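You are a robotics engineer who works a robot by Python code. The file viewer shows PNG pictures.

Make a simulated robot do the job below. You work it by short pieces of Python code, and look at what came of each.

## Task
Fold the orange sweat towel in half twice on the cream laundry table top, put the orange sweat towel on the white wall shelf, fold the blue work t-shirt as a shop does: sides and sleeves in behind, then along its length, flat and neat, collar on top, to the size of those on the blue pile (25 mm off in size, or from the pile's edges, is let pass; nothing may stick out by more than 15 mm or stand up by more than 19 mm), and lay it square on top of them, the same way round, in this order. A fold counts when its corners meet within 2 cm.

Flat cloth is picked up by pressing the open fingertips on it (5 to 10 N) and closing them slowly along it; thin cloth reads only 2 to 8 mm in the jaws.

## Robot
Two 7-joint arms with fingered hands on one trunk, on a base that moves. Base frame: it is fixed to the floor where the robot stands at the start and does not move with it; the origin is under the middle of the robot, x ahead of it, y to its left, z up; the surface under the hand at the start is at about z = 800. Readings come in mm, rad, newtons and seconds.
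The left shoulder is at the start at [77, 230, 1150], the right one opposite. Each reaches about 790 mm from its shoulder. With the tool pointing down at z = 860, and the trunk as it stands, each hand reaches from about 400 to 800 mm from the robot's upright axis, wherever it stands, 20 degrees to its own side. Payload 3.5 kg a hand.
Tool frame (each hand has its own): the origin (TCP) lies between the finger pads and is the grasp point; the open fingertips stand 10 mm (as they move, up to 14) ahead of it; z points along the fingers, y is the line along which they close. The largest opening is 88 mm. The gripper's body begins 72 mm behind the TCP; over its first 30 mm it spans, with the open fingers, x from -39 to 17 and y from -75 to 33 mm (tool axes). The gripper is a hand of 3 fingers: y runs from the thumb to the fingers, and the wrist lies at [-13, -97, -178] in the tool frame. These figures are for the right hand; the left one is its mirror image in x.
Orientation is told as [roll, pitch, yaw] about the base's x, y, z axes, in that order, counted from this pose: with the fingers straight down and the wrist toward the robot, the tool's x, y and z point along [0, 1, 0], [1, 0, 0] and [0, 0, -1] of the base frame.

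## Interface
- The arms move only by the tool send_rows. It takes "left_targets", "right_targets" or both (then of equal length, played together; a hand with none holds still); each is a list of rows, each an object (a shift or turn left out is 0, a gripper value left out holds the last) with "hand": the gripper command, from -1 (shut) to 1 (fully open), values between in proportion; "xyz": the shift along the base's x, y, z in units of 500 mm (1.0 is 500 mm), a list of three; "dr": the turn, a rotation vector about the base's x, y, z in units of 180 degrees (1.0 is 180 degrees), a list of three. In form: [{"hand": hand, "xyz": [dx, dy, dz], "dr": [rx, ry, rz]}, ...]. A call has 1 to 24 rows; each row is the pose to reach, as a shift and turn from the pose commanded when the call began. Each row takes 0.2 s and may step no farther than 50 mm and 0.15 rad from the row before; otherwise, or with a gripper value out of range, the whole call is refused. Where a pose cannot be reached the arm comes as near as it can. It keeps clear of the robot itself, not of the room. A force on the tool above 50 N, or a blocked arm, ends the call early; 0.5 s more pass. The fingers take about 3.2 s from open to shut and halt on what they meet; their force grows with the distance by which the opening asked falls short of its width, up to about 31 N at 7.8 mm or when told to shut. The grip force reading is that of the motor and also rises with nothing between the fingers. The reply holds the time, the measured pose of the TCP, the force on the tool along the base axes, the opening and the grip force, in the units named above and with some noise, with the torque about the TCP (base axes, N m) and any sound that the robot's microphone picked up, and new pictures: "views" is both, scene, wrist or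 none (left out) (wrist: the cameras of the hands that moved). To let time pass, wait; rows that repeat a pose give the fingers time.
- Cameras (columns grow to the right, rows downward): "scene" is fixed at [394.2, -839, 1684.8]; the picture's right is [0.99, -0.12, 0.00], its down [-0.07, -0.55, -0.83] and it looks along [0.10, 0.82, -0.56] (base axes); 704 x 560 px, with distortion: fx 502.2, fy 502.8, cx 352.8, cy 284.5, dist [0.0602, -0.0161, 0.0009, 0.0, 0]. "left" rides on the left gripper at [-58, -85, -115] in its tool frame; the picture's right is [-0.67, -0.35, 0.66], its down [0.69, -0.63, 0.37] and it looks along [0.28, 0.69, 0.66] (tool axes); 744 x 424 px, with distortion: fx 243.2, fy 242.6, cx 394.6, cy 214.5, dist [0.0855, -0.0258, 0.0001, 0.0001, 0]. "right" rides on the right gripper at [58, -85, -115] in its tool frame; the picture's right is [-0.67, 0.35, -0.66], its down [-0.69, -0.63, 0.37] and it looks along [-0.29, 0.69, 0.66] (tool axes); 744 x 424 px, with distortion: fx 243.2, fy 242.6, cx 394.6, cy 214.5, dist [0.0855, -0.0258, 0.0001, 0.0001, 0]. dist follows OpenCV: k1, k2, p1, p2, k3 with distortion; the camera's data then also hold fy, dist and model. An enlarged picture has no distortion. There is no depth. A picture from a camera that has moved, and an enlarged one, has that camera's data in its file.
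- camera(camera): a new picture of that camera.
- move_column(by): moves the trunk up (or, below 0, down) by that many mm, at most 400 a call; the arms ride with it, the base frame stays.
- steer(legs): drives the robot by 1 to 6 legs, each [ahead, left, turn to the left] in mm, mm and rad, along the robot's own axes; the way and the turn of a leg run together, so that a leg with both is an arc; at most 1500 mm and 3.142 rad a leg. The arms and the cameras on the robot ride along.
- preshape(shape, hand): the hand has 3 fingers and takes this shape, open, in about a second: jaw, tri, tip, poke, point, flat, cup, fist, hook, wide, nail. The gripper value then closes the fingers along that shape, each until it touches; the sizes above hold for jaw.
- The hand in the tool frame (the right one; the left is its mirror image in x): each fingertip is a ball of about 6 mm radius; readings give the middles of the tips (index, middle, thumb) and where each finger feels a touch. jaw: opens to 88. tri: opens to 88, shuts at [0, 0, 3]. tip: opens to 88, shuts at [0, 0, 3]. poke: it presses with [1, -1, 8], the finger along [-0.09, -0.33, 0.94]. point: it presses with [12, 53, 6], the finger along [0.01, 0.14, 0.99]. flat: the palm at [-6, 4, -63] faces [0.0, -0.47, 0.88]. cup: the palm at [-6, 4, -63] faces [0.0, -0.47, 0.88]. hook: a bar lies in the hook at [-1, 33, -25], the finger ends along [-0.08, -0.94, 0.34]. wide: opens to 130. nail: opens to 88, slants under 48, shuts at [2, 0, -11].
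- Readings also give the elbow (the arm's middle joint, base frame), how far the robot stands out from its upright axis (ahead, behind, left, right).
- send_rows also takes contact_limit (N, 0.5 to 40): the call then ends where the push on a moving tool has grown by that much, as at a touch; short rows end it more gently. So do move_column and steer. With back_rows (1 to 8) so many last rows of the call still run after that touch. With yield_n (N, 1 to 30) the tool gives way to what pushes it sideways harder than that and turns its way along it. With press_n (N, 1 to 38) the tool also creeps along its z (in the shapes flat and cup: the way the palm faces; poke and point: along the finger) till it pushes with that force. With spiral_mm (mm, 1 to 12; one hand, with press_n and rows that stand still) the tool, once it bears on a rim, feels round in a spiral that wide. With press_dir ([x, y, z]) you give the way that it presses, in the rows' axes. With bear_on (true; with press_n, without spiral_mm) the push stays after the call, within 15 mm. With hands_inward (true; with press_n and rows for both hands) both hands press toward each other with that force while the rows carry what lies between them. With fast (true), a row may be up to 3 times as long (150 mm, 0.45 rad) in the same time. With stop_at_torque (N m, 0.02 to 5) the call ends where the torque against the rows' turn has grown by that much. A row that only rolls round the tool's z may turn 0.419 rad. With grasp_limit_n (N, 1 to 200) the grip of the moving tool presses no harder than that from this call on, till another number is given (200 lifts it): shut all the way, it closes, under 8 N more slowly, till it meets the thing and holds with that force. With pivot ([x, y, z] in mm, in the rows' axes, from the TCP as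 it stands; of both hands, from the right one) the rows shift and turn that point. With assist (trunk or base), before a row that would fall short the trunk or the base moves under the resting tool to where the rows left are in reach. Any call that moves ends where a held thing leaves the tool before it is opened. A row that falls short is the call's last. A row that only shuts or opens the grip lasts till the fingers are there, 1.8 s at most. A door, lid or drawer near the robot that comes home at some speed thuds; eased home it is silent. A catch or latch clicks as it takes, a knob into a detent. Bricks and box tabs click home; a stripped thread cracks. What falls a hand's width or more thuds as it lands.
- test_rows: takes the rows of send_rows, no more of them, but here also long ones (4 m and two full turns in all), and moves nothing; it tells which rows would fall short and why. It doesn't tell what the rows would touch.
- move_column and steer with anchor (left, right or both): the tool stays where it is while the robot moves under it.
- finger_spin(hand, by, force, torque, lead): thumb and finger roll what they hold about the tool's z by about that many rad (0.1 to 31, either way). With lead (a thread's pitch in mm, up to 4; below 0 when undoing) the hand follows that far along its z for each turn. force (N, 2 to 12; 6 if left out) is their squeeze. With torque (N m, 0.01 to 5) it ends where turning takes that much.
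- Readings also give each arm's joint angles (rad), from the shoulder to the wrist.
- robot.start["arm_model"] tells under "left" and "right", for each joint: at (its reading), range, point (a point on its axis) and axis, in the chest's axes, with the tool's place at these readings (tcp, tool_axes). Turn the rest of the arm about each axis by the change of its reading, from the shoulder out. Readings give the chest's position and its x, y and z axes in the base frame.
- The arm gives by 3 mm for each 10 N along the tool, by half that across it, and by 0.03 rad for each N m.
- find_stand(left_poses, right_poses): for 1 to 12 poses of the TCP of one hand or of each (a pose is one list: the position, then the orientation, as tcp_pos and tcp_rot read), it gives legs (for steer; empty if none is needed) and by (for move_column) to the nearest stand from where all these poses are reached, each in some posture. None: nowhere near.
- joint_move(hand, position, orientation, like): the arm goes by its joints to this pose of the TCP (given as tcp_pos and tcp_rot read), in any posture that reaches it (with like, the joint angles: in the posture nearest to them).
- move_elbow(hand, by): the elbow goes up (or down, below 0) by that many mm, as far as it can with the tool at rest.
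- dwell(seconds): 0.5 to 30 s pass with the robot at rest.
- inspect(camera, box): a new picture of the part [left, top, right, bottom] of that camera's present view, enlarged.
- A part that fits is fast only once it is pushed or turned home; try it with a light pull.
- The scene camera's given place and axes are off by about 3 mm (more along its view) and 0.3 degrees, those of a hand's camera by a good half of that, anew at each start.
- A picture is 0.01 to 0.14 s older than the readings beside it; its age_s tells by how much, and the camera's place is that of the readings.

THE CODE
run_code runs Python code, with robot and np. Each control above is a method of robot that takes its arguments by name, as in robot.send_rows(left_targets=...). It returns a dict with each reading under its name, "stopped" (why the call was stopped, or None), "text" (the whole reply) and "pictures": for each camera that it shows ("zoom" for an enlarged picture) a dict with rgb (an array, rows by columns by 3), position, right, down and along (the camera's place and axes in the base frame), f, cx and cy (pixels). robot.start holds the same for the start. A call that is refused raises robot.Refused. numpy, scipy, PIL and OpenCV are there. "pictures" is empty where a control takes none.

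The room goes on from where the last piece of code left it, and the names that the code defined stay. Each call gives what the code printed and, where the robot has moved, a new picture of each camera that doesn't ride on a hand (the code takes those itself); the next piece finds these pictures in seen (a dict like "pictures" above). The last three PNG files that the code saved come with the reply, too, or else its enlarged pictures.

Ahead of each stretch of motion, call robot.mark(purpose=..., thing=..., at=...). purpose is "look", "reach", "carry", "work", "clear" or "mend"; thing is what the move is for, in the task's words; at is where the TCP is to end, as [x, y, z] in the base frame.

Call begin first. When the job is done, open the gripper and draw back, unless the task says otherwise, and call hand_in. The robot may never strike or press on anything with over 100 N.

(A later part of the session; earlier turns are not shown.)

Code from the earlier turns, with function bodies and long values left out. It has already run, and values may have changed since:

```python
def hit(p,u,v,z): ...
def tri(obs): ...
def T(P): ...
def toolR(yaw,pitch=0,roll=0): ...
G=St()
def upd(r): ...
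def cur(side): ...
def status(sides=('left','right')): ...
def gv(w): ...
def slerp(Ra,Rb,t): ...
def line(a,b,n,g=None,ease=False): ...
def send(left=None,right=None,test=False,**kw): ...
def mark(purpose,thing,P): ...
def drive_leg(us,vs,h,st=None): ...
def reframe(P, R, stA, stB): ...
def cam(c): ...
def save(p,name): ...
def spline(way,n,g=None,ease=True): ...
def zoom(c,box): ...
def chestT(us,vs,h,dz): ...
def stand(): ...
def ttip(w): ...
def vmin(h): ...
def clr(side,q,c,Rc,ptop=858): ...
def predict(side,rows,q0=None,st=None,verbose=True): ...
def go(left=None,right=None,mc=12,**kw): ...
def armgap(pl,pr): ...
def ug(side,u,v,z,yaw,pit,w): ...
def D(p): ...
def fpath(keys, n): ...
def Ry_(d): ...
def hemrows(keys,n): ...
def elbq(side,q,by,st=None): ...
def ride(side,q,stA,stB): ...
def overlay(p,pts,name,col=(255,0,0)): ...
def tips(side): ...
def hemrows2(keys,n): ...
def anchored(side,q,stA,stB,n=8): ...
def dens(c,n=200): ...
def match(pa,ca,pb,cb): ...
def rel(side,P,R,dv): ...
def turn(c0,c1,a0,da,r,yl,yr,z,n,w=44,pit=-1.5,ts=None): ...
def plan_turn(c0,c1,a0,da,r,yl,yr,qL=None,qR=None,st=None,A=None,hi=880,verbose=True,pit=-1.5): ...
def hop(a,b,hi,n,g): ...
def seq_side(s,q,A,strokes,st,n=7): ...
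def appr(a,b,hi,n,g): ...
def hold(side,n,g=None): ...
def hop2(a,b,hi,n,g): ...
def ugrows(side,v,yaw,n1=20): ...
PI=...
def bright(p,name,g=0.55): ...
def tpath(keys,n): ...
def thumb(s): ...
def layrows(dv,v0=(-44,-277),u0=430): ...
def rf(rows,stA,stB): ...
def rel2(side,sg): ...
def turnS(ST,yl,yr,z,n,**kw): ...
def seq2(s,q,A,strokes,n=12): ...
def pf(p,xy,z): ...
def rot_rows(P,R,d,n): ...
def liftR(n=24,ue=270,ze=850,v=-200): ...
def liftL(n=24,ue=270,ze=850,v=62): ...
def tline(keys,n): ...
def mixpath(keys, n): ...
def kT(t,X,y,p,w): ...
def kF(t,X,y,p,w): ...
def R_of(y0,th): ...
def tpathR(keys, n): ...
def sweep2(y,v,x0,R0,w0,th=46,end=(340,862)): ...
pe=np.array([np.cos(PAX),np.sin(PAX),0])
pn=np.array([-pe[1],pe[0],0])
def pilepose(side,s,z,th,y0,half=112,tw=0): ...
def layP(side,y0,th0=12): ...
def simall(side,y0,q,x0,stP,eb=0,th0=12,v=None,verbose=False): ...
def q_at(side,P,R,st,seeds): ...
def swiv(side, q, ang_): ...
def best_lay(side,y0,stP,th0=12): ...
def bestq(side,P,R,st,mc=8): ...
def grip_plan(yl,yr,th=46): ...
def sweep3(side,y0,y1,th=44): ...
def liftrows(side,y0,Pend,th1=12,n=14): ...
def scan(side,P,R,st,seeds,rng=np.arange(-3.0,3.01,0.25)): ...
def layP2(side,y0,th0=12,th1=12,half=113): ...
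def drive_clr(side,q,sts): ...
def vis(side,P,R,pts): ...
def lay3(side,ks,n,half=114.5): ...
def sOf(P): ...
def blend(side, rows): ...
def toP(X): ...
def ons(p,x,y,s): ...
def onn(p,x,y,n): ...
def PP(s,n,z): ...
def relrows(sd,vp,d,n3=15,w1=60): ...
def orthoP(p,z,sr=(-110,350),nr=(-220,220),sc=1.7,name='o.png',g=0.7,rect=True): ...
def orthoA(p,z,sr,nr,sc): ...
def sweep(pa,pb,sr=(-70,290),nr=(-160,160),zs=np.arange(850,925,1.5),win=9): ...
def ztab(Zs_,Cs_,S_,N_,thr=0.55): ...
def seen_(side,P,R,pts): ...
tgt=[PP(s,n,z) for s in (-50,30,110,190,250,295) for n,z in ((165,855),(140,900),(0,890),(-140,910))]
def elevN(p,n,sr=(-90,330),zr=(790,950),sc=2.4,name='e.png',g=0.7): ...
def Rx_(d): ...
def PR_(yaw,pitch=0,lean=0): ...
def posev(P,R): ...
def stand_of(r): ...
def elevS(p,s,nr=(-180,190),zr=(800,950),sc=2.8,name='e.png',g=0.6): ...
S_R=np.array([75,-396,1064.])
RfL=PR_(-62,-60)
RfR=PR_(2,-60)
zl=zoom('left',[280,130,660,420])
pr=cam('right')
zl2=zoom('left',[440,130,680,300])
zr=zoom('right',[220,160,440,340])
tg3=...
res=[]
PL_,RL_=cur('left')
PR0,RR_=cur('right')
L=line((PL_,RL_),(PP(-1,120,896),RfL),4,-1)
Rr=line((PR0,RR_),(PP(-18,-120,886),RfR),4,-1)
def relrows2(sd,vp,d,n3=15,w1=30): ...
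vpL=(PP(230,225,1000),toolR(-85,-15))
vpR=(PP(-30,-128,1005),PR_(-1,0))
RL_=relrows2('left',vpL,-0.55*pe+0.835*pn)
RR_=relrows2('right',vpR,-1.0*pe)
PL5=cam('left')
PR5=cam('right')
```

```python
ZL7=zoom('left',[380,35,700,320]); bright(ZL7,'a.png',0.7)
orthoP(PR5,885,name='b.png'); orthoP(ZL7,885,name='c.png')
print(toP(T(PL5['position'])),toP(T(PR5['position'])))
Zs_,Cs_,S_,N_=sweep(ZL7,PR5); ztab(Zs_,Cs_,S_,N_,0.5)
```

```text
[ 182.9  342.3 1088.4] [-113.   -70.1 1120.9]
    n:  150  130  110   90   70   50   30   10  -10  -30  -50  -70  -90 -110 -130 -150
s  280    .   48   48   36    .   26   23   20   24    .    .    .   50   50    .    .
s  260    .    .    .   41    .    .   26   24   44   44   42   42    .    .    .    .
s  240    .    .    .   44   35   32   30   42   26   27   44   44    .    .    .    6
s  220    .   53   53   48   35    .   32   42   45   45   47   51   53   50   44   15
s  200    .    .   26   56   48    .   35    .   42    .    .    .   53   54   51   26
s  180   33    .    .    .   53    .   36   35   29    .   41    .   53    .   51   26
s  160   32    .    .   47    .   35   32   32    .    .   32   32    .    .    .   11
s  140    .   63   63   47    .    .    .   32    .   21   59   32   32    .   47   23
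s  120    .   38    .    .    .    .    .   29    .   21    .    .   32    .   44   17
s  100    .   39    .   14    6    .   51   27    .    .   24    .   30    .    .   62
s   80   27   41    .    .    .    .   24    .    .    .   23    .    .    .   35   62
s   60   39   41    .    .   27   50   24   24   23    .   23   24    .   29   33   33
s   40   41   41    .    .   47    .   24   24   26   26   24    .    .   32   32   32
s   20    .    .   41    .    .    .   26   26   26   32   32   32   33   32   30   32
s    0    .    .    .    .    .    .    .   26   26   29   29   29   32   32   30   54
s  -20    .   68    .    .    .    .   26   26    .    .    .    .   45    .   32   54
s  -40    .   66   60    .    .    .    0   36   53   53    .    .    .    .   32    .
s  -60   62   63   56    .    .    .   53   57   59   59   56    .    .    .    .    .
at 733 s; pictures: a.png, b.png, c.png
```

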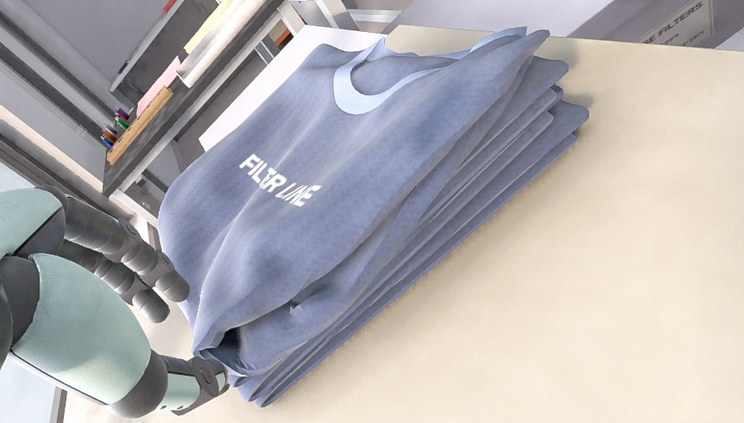

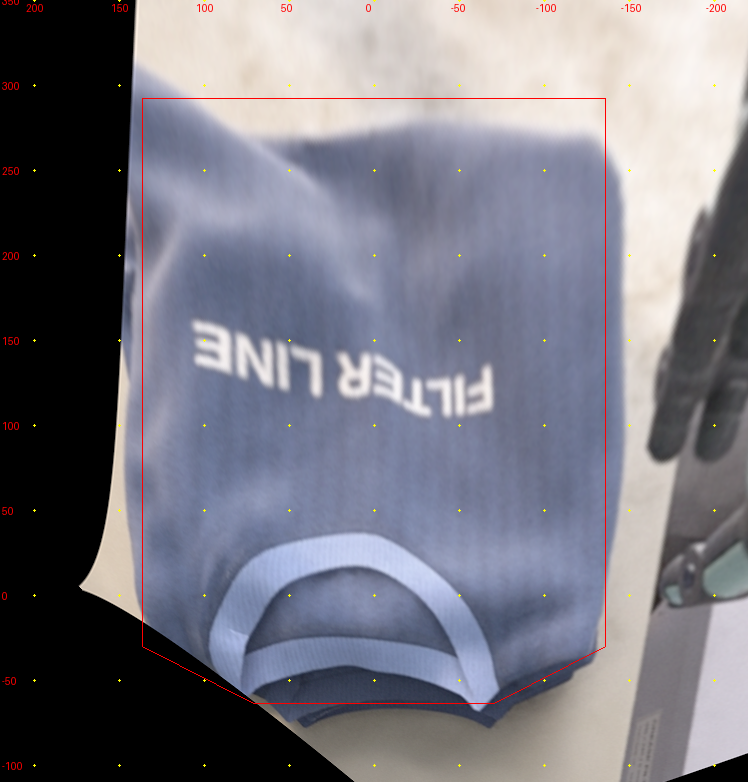

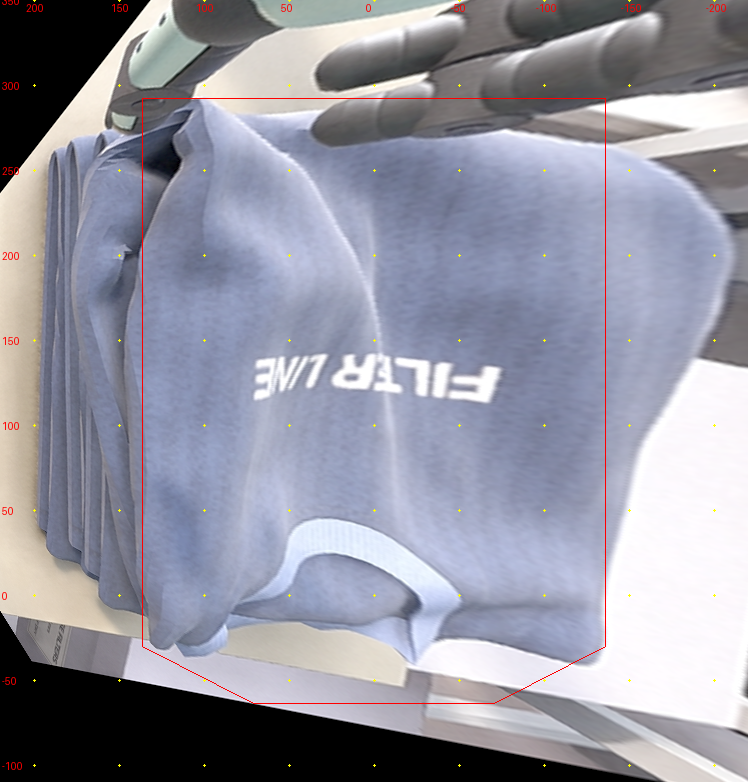

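```python
vp=(PP(250,270,935),toolR(-85,-48))
L=line(cur('left'),vp,8,gv(30),ease=True)
mark('look','blue work t-shirt',vp[0])
ok=go(left=L,mc=20)
ZL8=zoom('left',[405,25,744,365]); elevN(ZL8,140,sr=(-70,350),name='e2.png')
ZL9=zoom('left',[420,130,620,340]); bright(ZL9,'a.png',0.7)
```

```text
pred left {'table': 110, 'pile': 300, 'shelf': 241, 'wall': 449, 'jm': 0.65} j 3 E [ 599.   20. 1120.] q [ 1.83  0.91 -1.82  1.7   1.73  0.49 -0.26] step 0.33
every row is in reach
t 735.4 stopped None stand [ 104.9 -144.7  -25.3  -46. ]
  left [ 638.9 -428.8  935.5] rpy [  0.2 -47.7 -85.2] F [ 0.2 -1.3  0.6] w 29.7 gf 0.1 el [ 590.    3. 1152.] q [ 1.96  0.86 -2.02  1.7   1.72  0.64 -0.22]
at 735 s; pictures: scene, e2.png, a.png
```

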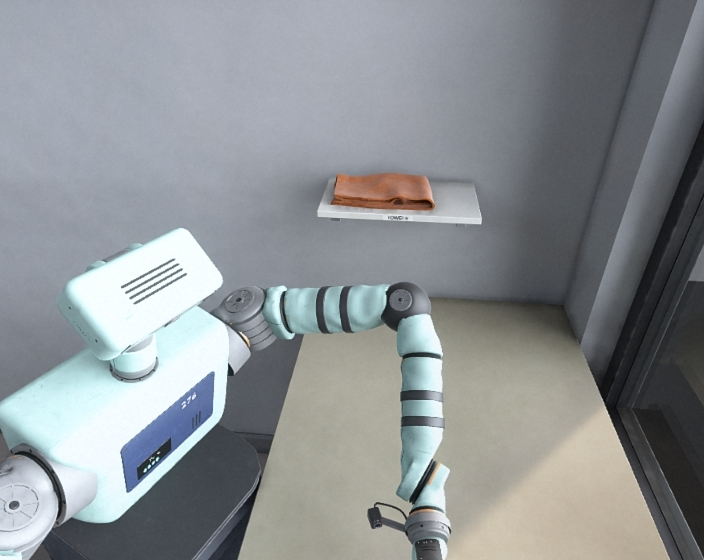

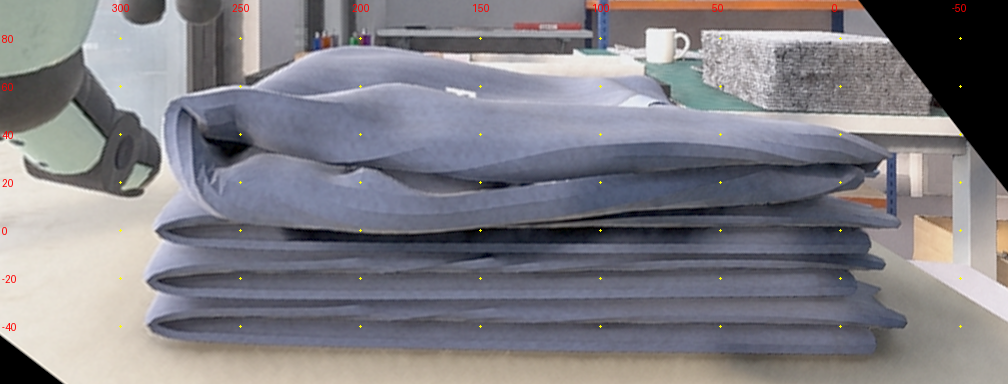

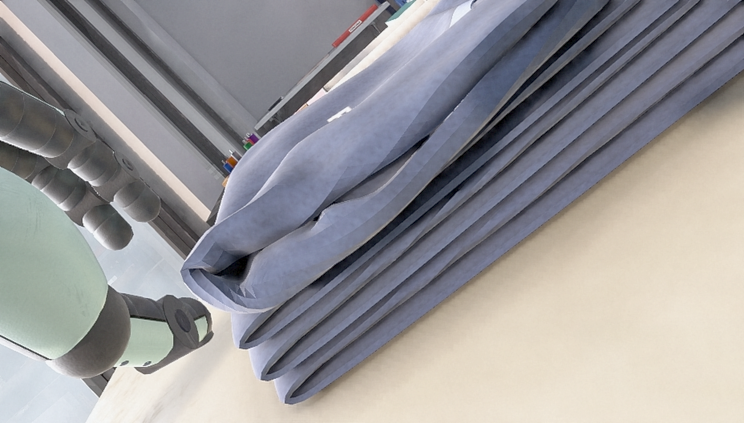

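```python
Rk=PR_(7,0,-15); P0,R0=cur('right')
app=spline([(P0,R0),(PP(80,30,1000),slerp(R0,Rk,0.6)),(PP(180,170,945),Rk),(PP(190,186,875),Rk),(PP(190,182,838),Rk)],20,gv(52))
pR=predict('right',app); pL=predict('left',hold('left',20),verbose=False); print(armgap(pL,pR))
mark('reach','blue work t-shirt',app[-1][0])
ok=go(right=app,mc=20)
ks=np.array([(0,182,838),(0.2,172,840),(0.6,152,862),(1,130,869)]); cs=PI(ks[:,0],ks[:,1:])
stroke=[(PP(190,*cs(t)),Rk,gv(52)) for t in np.arange(1,13)/12]; stroke+=[stroke[-1]]
mark('work','blue work t-shirt',stroke[-1][0])
if ok: ok=go(right=stroke,mc=20)
ZLe=zoom('left',[405,25,744,365]); elevN(ZLe,140,sr=(-70,350),name='e2.png')
```

```text
pred right {'table': 59, 'pile': 44, 'shelf': 723, 'wall': 877, 'jm': 0.74} j 4 E [ 244. -621.  926.] q [ 1.04  0.71 -0.57  1.74  1.24 -1.64  0.55] step 0.13
220.45152878078852
 pred right {'table': 59, 'pile': 44, 'shelf': 723, 'wall': 877, 'jm': 0.74} j 4 E [ 244. -621.  926.] q [ 1.04  0.71 -0.57  1.74  1.24 -1.64  0.55] step 0.13
every row is in reach
t 740.4 stopped None stand [ 104.9 -144.7  -25.3  -46. ]
  right [ 596.5 -526.1  837.9] rpy [-14.7   1.9  16.3] F [-0.6 -2.5  0.2] w 53.4 gf 0.2 el [ 244. -620.  929.] q [ 1.04  0.71 -0.58  1.74  1.24 -1.63  0.56]
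 pred right {'table': 61, 'pile': 45, 'shelf': 723, 'wall': 876, 'jm': 0.78} j 4 E [ 244. -636.  951.] q [ 1.1   0.77 -0.51  1.63  1.35 -1.61  0.41] step 0.03
every row is in reach
t 743.2 stopped None stand [ 104.9 -144.7  -25.3  -46. ]
  right [ 605.6 -577.3  869.3] rpy [-15.2   2.   16.8] F [-1.3 -3.1  2.9] w 53.1 gf 0.0 el [ 244. -633.  950.] q [ 1.1   0.77 -0.5   1.63  1.35 -1.63  0.41]
at 743 s; pictures: scene, e2.png
```

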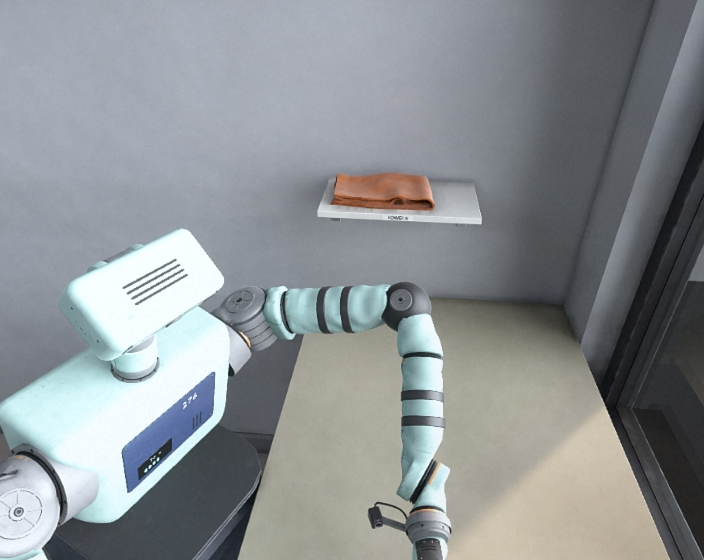

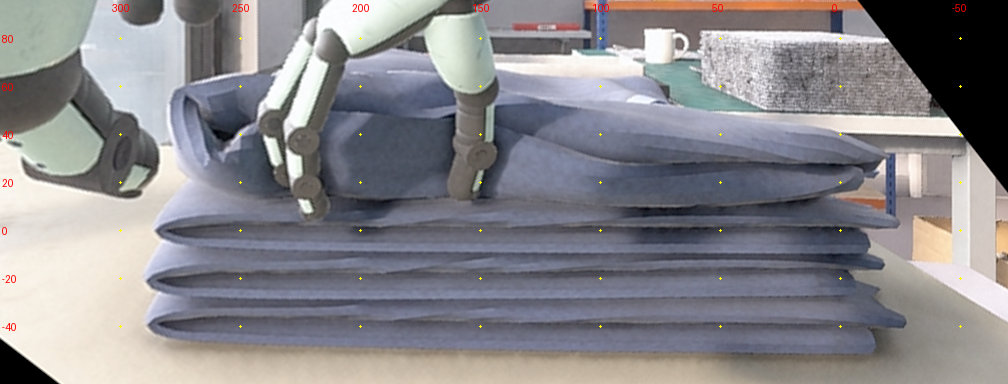

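```python
P0,R0=cur('right'); Rv=PR_(0,0,0)
rows=spline([(P0,Rk),(PP(190,160,874),Rk),(PP(183,172,915),Rk),(PP(160,135,960),slerp(Rk,Rv,0.6)),(PP(140,75,968),Rv)],15,gv(52))
mark('clear','blue work t-shirt',rows[-1][0])
ok=go(right=rows,mc=20)
ZLe=zoom('left',[405,25,744,365]); elevN(ZLe,140,sr=(-70,350),name='e2.png')
pr=cam('right'); bright(pr,'r.png',0.7); orthoP(pr,872,name='o.png'); print(toP(T(pr['position'])))
```

```text
pred right {'table': 78, 'pile': 61, 'shelf': 723, 'wall': 877, 'jm': 0.75} j 4 E [ 223. -667. 1004.] q [ 1.18  0.95 -0.31  1.51  1.8  -1.81  0.5 ] step 0.06
every row is in reach
t 746.7 stopped None stand [ 104.9 -144.7  -25.3  -46. ]
  right [ 566.  -641.1  967.8] rpy [ 0.1 -0.3 10.1] F [-0.1 -1.8  0.8] w 53.4 gf 0.0 el [ 220. -667. 1005.] q [ 1.18  0.96 -0.31  1.52  1.8  -1.79  0.5 ]
[  55.   132.3 1082.8]
at 747 s; pictures: scene, e2.png, r.png, o.png
```

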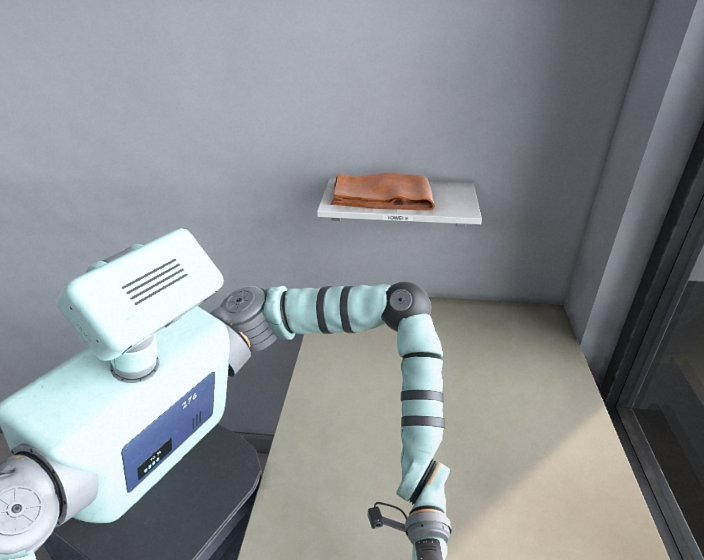

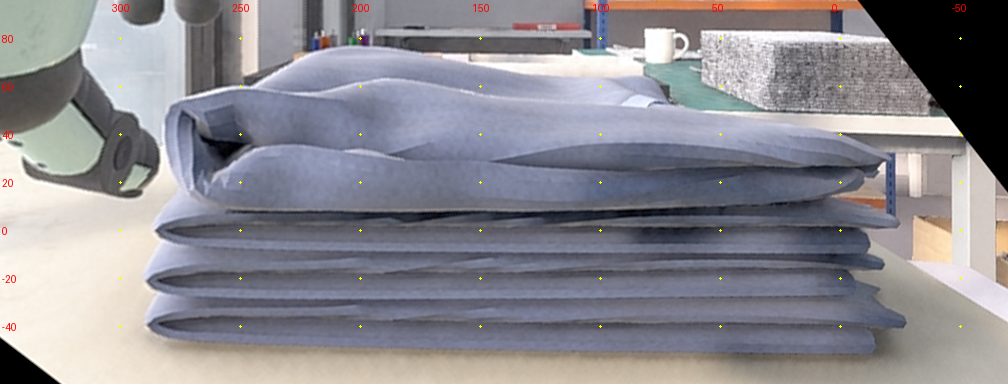

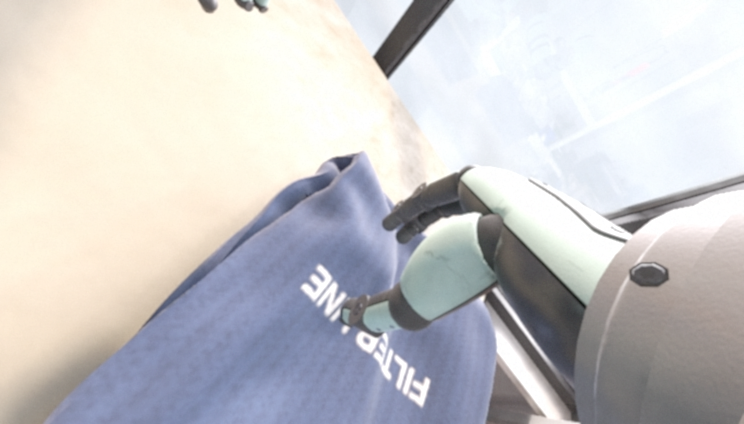

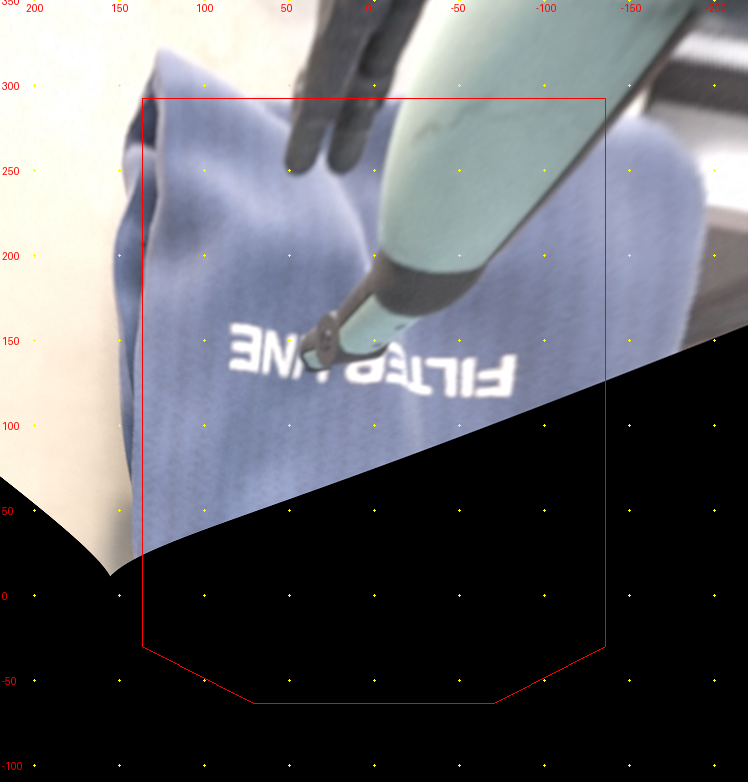

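```python
s0=stand(); stA=(s0[0],s0[1],s0[2],-118)
for stB in [(215,-200,0,-118),(215,-180,-10,-118),(235,-185,-8,-118)]:
    print(stB,'vmin',round(vmin(stB[2])))
    for sd in ('left','right'):
        q=anchored(sd,np.array(G.last[sd+'_joint angles']),s0,stA); q=anchored(sd,q,stA,stB); c,Rc=chestT(*stB); x=clr(sd,q,c,Rc)
        print('  ',sd,np.round(q,2),{k:round(float(x[k]),2) for k in ('table','pile','shelf','jm')},np.round(x['E']))
    Rr_=PR_(-7,0,12); P,R=cur('right')
    rows=spline([(P,R),(PP(150,-60,985),slerp(R,Rr_,0.5)),(PP(175,-180,945),Rr_),(PP(180,-185,838),Rr_),(PP(180,-130,868),Rr_)],30)
    predict('right',rows,q,stB)
```

```text
(215, -200, 0, -118) vmin -213
   left [ 2.4   0.54 -1.89  1.91  2.12  0.61 -0.43] {'table': 103.76, 'pile': 293.5, 'shelf': 251.94, 'jm': 0.56} [ 630.    8. 1131.]
   right [-0.06  1.26  1.34  2.19  2.57 -2.31  1.07] {'table': 23.07, 'pile': 20.92, 'shelf': 727.48, 'jm': 0.3} [ 307. -736.  914.]
 pred right {'table': -8, 'pile': -41, 'shelf': 726, 'wall': 915, 'jm': 0.28} j 5 E [ 373. -728.  885.] q [ 0.29  1.22  0.97  1.31  2.17 -2.23  0.4 ] step 0.12
(215, -180, -10, -118) vmin -184
   left [ 2.45  0.68 -2.    2.05  2.24  0.74 -0.58] {'table': 103.76, 'pile': 293.5, 'shelf': 262.03, 'jm': 0.46} [ 657.   -5. 1149.]
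   right [ 0.24  1.41  0.91  2.11  2.4  -2.09  0.92] {'table': 57.33, 'pile': 55.11, 'shelf': 728.57, 'jm': 0.4} [ 277. -739.  940.]
 pred right {'table': 47, 'pile': 16, 'shelf': 724, 'wall': 913, 'jm': 0.43} j 5 E [ 326. -739.  946.] q [ 0.54  1.45  0.32  1.18  2.26 -1.78  0.15] step 0.16
(235, -185, -8, -118) vmin -189
   left [ 2.48  0.63 -1.98  2.09  2.28  0.78 -0.62] {'table': 103.76, 'pile': 293.5, 'shelf': 264.56, 'jm': 0.43} [ 666.  -11. 1155.]
   right [ 0.12  1.35  1.1   2.17  2.49 -2.19  0.99] {'table': 39.84, 'pile': 37.24, 'shelf': 727.91, 'jm': 0.34} [ 292. -738.  926.]
 pred right {'table': 25, 'pile': -4, 'shelf': 726, 'wall': 916, 'jm': 0.35} j 5 E [ 339. -738.  921.] q [ 0.37  1.36  0.62  1.27  2.23 -1.93  0.25] step 0.13
at 747 s; pictures: none, as the robot has not moved
```

```python
for stB in [(205,-182,-8,-118),(220,-182,-8,-118)]:
  for eb in (60,120,170):
    sd='right'; q=elbq(sd,np.array(G.last[sd+'_joint angles']),eb)
    q=anchored(sd,q,s0,stA); q=anchored(sd,q,stA,stB); c,Rc=chestT(*stB); x=clr(sd,q,c,Rc)
    print(stB,eb,np.round(q,2),{k:round(float(x[k]),2) for k in ('table','pile','jm')},np.round(x['E']))
    predict('right',rows,q,stB)
```

```text
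(205, -182, -8, -118) 60 [ 1.31  2.51 -0.92  2.15  2.63 -0.96 -0.01] {'table': 94.05, 'pile': 154.05, 'jm': 0.05} [ 186. -647. 1157.]
 pred right {'table': 89, 'pile': 73, 'shelf': 721, 'wall': 911, 'jm': -0.01} j 5 E [ 316. -726. 1065.] q [ 0.88  1.93 -0.79  1.19  2.87 -1.24 -0.34] step 0.14
(205, -182, -8, -118) 120 [ 1.77  2.38 -1.17  2.17  2.43 -1.22  0.28] {'table': 101.71, 'pile': 144.5, 'jm': 0.19} [ 188. -686. 1096.]
 pred right {'table': 95, 'pile': 87, 'shelf': 718, 'wall': 909, 'jm': -0.14} j 5 E [ 316. -726. 1067.] q [ 1.46  1.93 -1.37  1.21  2.84 -1.23 -0.34] step 0.14
(205, -182, -8, -118) 170 [ 2.3   2.33 -1.53  2.18  2.33 -1.48  0.48] {'table': 111.7, 'pile': 128.51, 'jm': 0.23} [ 205. -709. 1042.]
 pred right {'table': 101, 'pile': 98, 'shelf': 713, 'wall': 906, 'jm': -0.32} j 5 E [ 317. -725. 1068.] q [ 1.99  1.93 -1.88  1.21  2.81 -1.23 -0.34] step 0.14
(220, -182, -8, -118) 60 [ 1.34  2.56 -0.96  2.18  2.67 -0.96 -0.05] {'table': 93.78, 'pile': 151.87, 'jm': 0.0} [ 188. -638. 1157.]
 pred right {'table': 88, 'pile': 79, 'shelf': 721, 'wall': 911, 'jm': -0.09} j 5 E [ 321. -722. 1078.] q [ 0.94  1.99 -0.93  1.24  2.95 -1.2  -0.4 ] step 0.13
(220, -182, -8, -118) 120 [ 1.78  2.44 -1.18  2.2   2.46 -1.22  0.25] {'table': 101.47, 'pile': 141.72, 'jm': 0.13} [ 188. -678. 1095.]
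 pred right {'table': 95, 'pile': 91, 'shelf': 717, 'wall': 909, 'jm': -0.18} j 5 E [ 318. -724. 1072.] q [ 1.5   1.98 -1.43  1.26  2.86 -1.22 -0.37] step 0.13
(220, -182, -8, -118) 170 [ 2.3   2.38 -1.52  2.21  2.36 -1.5   0.48] {'table': 111.28, 'pile': 122.34, 'jm': 0.18} [ 206. -704. 1035.]
 pred right {'table': 102, 'pile': 101, 'shelf': 712, 'wall': 906, 'jm': -0.31} j 5 E [ 317. -725. 1067.] q [ 2.03  1.98 -1.91  1.25  2.79 -1.24 -0.33] step 0.14
at 747 s; pictures: none, as the robot has not moved
```

```python
stB=(205,-182,-8,-118); Rr_=PR_(-7,0,12)
Pt,Rt_=PP(110,-165,978),PR_(-3,-3,4)
Pn,Rn_=reframe(Pt,Rt_,stB,s0); print(np.round(Pn))
P,R=cur('right'); rows=spline([(P,R),((P+Pn)/2+np.array([0,0,15]),slerp(R,Rn_,0.5)),(Pn,Rn_)],14,gv(70))
p=predict('right',rows); send(right=rows,test=True)
q,P1,R1=ride('right',p['q'],s0,stB); print(np.round(P1),np.round(q,2))
predict('right',spline([(P1,R1),(PP(170,-188,930),Rr_),(PP(180,-185,838),Rr_),(PP(180,-130,868),Rr_)],24),q,stB)
print(drive_leg(205,-182,-8))
for t in np.linspace(0,1,5): print(np.round([s0[0]+(205-s0[0])*t,s0[1]+(-182-s0[1])*t,vmin(s0[2]+(-8-s0[2])*t)]))
```

```text
[ 253. -924. 1050.]
 pred right {'table': 152, 'pile': 147, 'shelf': 723, 'wall': 876, 'jm': 0.57} j 5 E [  42. -699. 1086.] q [ 0.7   1.55  0.32  0.89  2.29 -2.05  0.02] step 0.11
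every row is in reach
[ 578. -885.  975.] [ 0.46  1.6   0.66  0.98  2.38 -2.1   0.09]
 pred right {'table': 58, 'pile': 26, 'shelf': 723, 'wall': 912, 'jm': 0.46} j 5 E [ 319. -739.  963.] q [ 0.42  1.52  0.32  1.16  2.33 -1.68  0.09] step 0.13
[106.95394345910202, -7.115979106403602, 0.3014808570811908]
[ 105. -145. -151.]
[ 130. -154. -159.]
[ 155. -163. -168.]
[ 180. -173. -178.]
[ 205. -182. -189.]
at 747 s; pictures: scene
```

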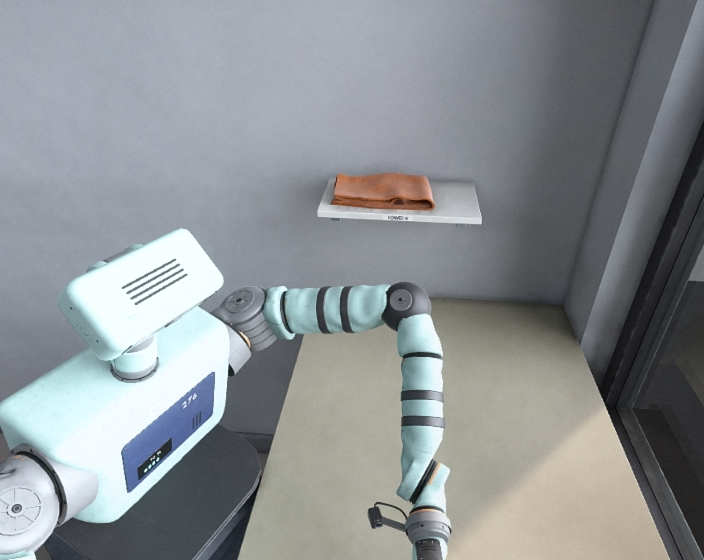

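```python
mark('reach','blue work t-shirt',Pt)
ok=go(right=rows,mc=25)
if ok:
    r=upd(robot.move_column(by=-72,anchor='left')); print(r['stopped']); status(['left','right'])
    print(stand(), G.last['stands out'])
```

```text
pred right {'table': 152, 'pile': 147, 'shelf': 723, 'wall': 876, 'jm': 0.57} j 5 E [  42. -699. 1086.] q [ 0.7   1.55  0.32  0.89  2.29 -2.05  0.02] step 0.11
every row is in reach
t 750.6 stopped None stand [ 104.9 -144.7  -25.3  -46. ]
  right [ 253.5 -923.1 1050.1] rpy [  3.9  -2.7 -10.4] F [ 0.4 -2.5 -0.6] w 70.5 gf 0.1 el [  39. -697. 1084.] q [ 0.68  1.55  0.33  0.91  2.29 -2.05  0.03]
None
t 752.4 stopped None stand [ 104.8 -144.7  -25.3 -118. ]
  left [ 639.1 -428.5  936. ] rpy [  0.2 -47.7 -85.2] F [-0.7 -0.9  1.3] w 29.7 gf 0.0 el [ 603.   23. 1123.] q [ 2.32  1.04 -2.04  1.92  1.98  0.52 -0.31]
  right [ 253.6 -923.2  978.2] rpy [  4.   -2.9 -10.4] F [-0.8 -1.5  0.7] w 70.5 gf 0.1 el [  35. -702. 1007.] q [ 0.34  1.64  0.7   0.98  2.42 -2.04  0.05]
(np.float64(104.84310005405254), np.float64(-144.7247192813167), np.float64(-25.273580714738994), -118.0) [630.0, 260.0, 430.0, 750.0]
at 752 s; pictures: scene
```

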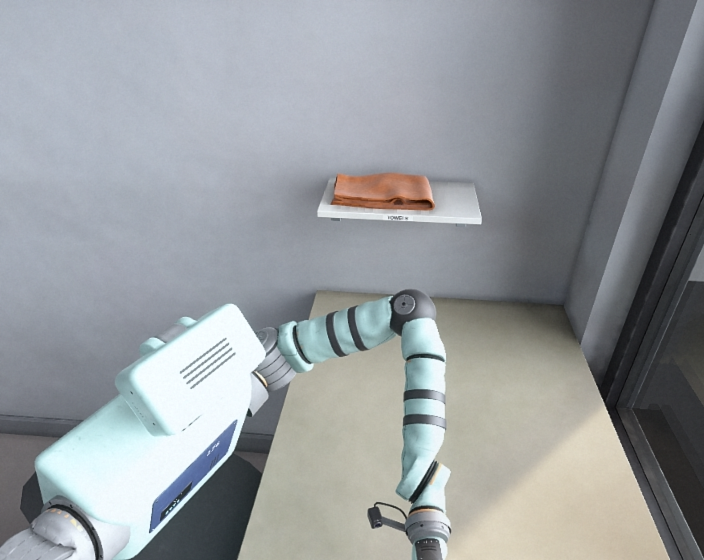

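```python
r=upd(robot.steer(legs=[drive_leg(205,-182,-8)],anchor='left')); print(r['stopped']); status(['left','right'])
print([l for l in r['text'].split('\n') if not l.startswith(('left_','right_'))])
PR6=cam('right'); bright(PR6,'r.png',0.7); orthoP(PR6,878,name='o.png'); print(toP(T(PR6['position'])))
ZLe=zoom('left',[405,25,744,365]); elevN(ZLe,140,sr=(-70,350),name='e2.png')
```

```text
None
t 755.8 stopped None stand [ 206.8 -175.6   -8.  -118. ]
  left [ 637.6 -429.6  934.8] rpy [  0.  -47.7 -85. ] F [-0.2 -0.5  0.8] w 29.7 gf 0.0 el [ 636.    8. 1147.] q [ 2.44  0.66 -1.96  2.    2.2   0.68 -0.52]
  right [ 575.3 -881.6  977.5] rpy [ 4.  -2.8  6.7] F [ 0.2 -3.1  0.1] w 70.5 gf 0.0 el [ 301. -734. 1007.] q [ 0.34  1.64  0.7   0.99  2.42 -2.04  0.05]
['time_s: 755.8', 'trunk travel left (down, up): [-83.0, 372.0]', 'robot x, y, heading: [162.0, -217.6, -0.367]', 'stands out: [530.0, 260.0, 320.0, 750.0]', 'chest position: [232.4, -251.5, 987.8]', 'chest axes: [[0.8723, -0.3325, -0.3586], [0.357, 0.9341, 0.0021], [0.3342, -0.1299, 0.9335]]', 'stops so far: 4']
[  20.3 -108.9 1092.3]
at 756 s; pictures: scene, r.png, o.png, e2.png
```

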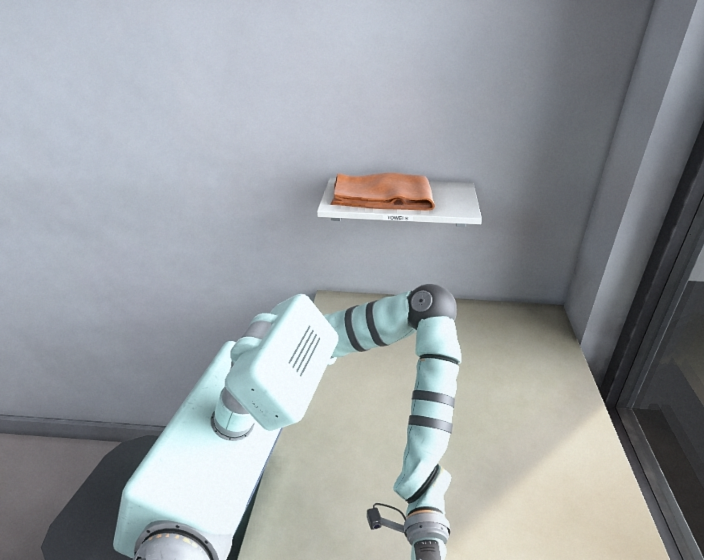

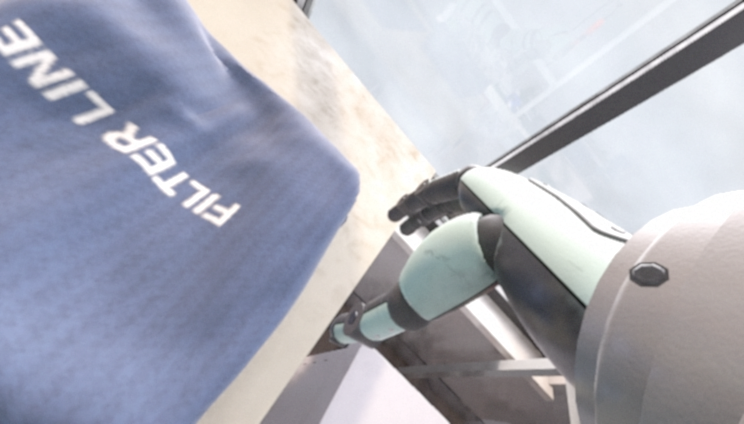

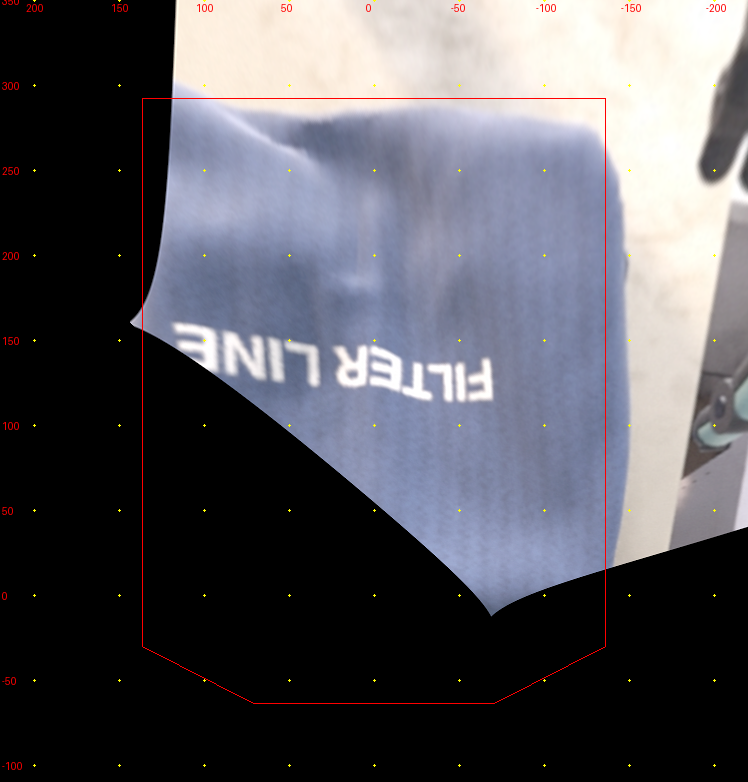

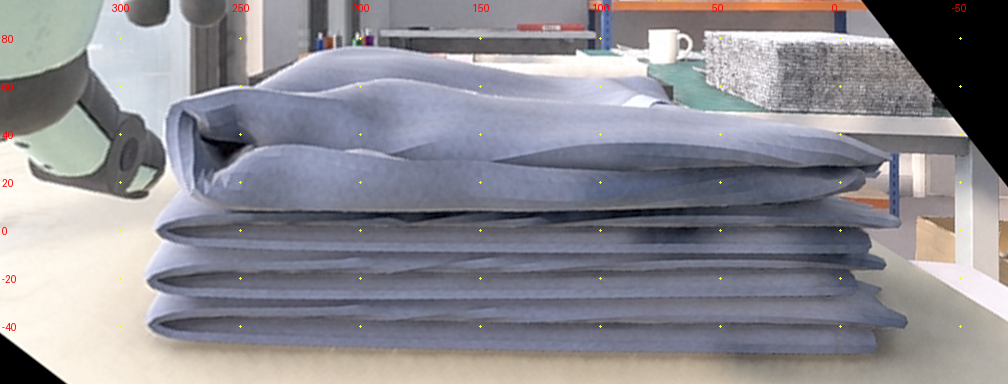

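```python
Rr_=PR_(-3,0,6); P0,R0=cur('right')
app=spline([(P0,R0),(PP(140,-180,935),Rr_),(PP(145,-181,875),Rr_),(PP(145,-175,843),Rr_)],11,gv(88))
ks=np.array([(0,-175,843),(0.2,-166,847),(0.52,-154,862),(1,-132,870)]); cs=PI(ks[:,0],ks[:,1:])
stroke=[(PP(145,*cs(t)),Rr_,gv(88)) for t in np.arange(1,12)/11]; stroke+=[stroke[-1]]
p=predict('right',app+stroke); send(right=app+stroke,test=True)
print([int(x['pile']) for x in p['cs']])
```

```text
pred right {'table': 68, 'pile': 53, 'shelf': 726, 'wall': 912, 'jm': 0.39} j 5 E [ 280. -739.  967.] q [ 0.13  1.53  0.58  1.26  2.32 -1.65 -0.03] step 0.17
every row is in reach
[83, 83, 82, 79, 75, 72, 67, 62, 58, 56, 53, 55, 57, 59, 61, 63, 65, 66, 68, 69, 69, 70, 70]
at 756 s; pictures: scene
```

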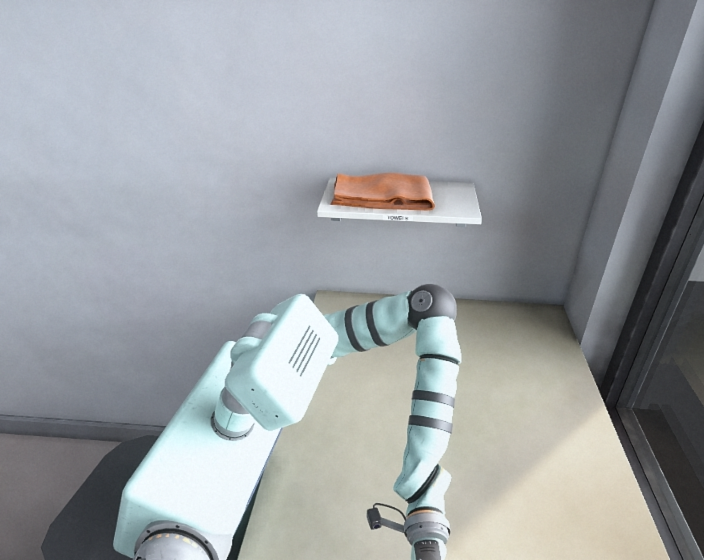

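```python
mark('reach','blue work t-shirt',app[-1][0])
ok=go(right=app,mc=35)
pr=cam('right'); bright(pr,'r.png',0.7); print(toP(T(pr['position'])))
zr=zoom('right',[200,80,480,400]); bright(zr,'a.png',0.6); orthoP(pr,878,name='o.png')
```

```text
pred right {'table': 68, 'pile': 53, 'shelf': 726, 'wall': 912, 'jm': 0.39} j 5 E [ 314. -738.  960.] q [ 0.41  1.52  0.32  0.99  2.32 -1.68 -0.21] step 0.17
every row is in reach
t 758.3 stopped None stand [ 206.7 -175.6   -8.  -118. ]
  right [ 612.9 -885.4  842.7] rpy [5.8 0.3 6.8] F [-0.1 -2.9  0.4] w 83.1 gf 0.1 el [ 311. -735.  956.] q [ 0.4   1.49  0.36  1.    2.29 -1.7  -0.18]
[  62.7 -123.4  963.5]
at 758 s; pictures: scene, r.png, a.png, o.png
```

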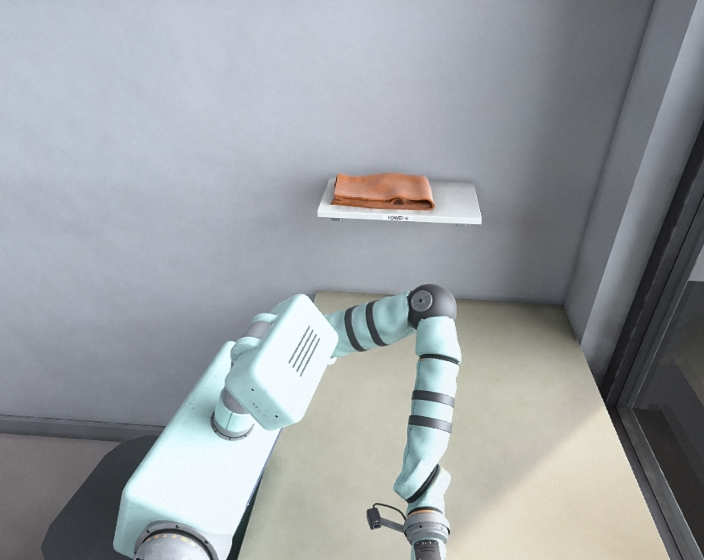

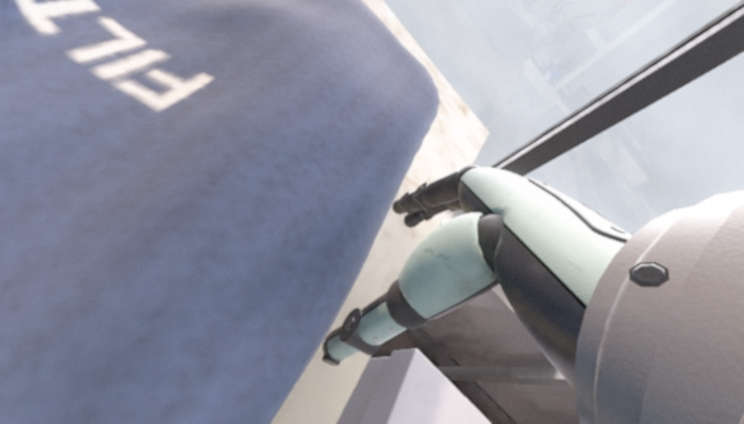

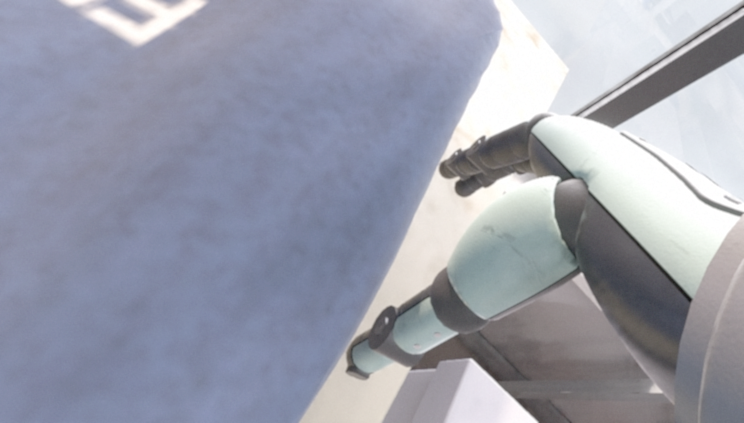

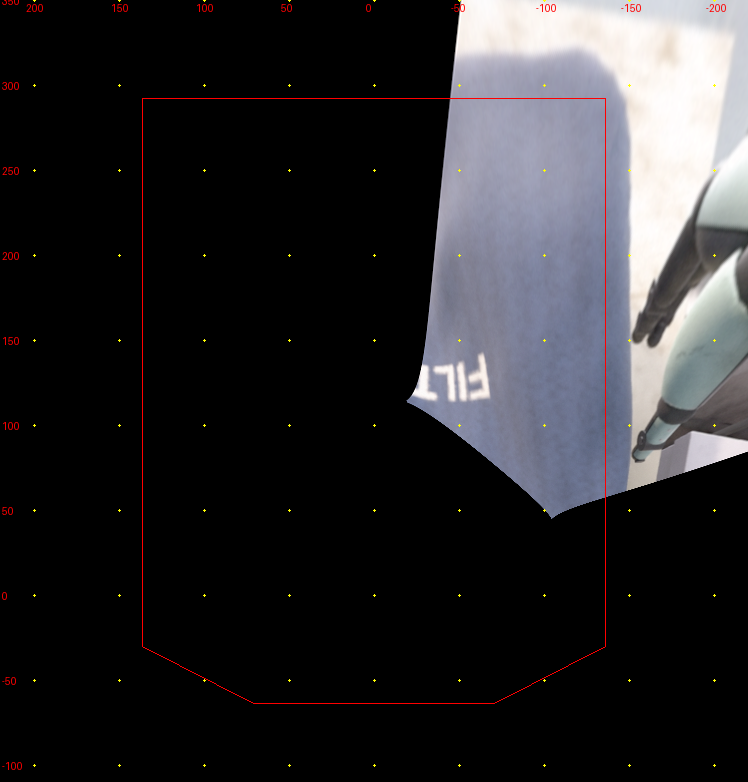

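```python
mark('work','blue work t-shirt',stroke[-1][0])
ok=go(right=stroke,mc=35)
ZLe=zoom('left',[405,25,744,365]); elevN(ZLe,140,sr=(-70,350),name='e1.png')
P0,R0=cur('right'); Rv=PR_(-3,0,0)
rows=spline([(P0,Rr_),(PP(145,-160,874),Rr_),(PP(143,-176,915),Rr_),(PP(135,-185,965),Rv)],10,gv(88))
mark('clear','blue work t-shirt',rows[-1][0])
if ok: ok=go(right=rows,mc=35)
ZLe=zoom('left',[405,25,744,365]); elevN(ZLe,140,sr=(-70,350),name='e2.png')
pr=cam('right'); orthoP(pr,885,name='o.png'); print(toP(T(pr['position'])))
```

```text
pred right {'table': 63, 'pile': 50, 'shelf': 727, 'wall': 912, 'jm': 0.55} j 5 E [ 282. -739.  961.] q [ 0.16  1.51  0.58  1.26  2.3  -1.68 -0.01] step 0.03
every row is in reach
t 760.8 stopped None stand [ 206.7 -175.6   -8.  -118. ]
  right [ 607.6 -843.7  870. ] rpy [6.2 0.4 7.2] F [ 0.2 -4.  -0.1] w 83.1 gf 0.1 el [ 283. -736.  962.] q [ 0.18  1.51  0.57  1.25  2.31 -1.69 -0.01]
 pred right {'table': 77, 'pile': 64, 'shelf': 726, 'wall': 912, 'jm': 0.43} j 5 E [ 328. -733. 1028.] q [ 0.68  1.72  0.18  0.87  2.42 -1.87 -0.12] step 0.09
every row is in reach
t 764.0 stopped None stand [ 206.7 -175.6   -8.  -118. ]
  right [ 606.5 -896.8  965.3] rpy [ 0.1 -0.2  6.9] F [ 1.9 -3.6 -1.6] w 83.1 gf 0.1 el [ 326. -730. 1027.] q [ 0.66  1.71  0.21  0.88  2.41 -1.88 -0.12]
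[  53.9 -122.  1080.3]
at 764 s; pictures: scene, e1.png, e2.png, o.png
```

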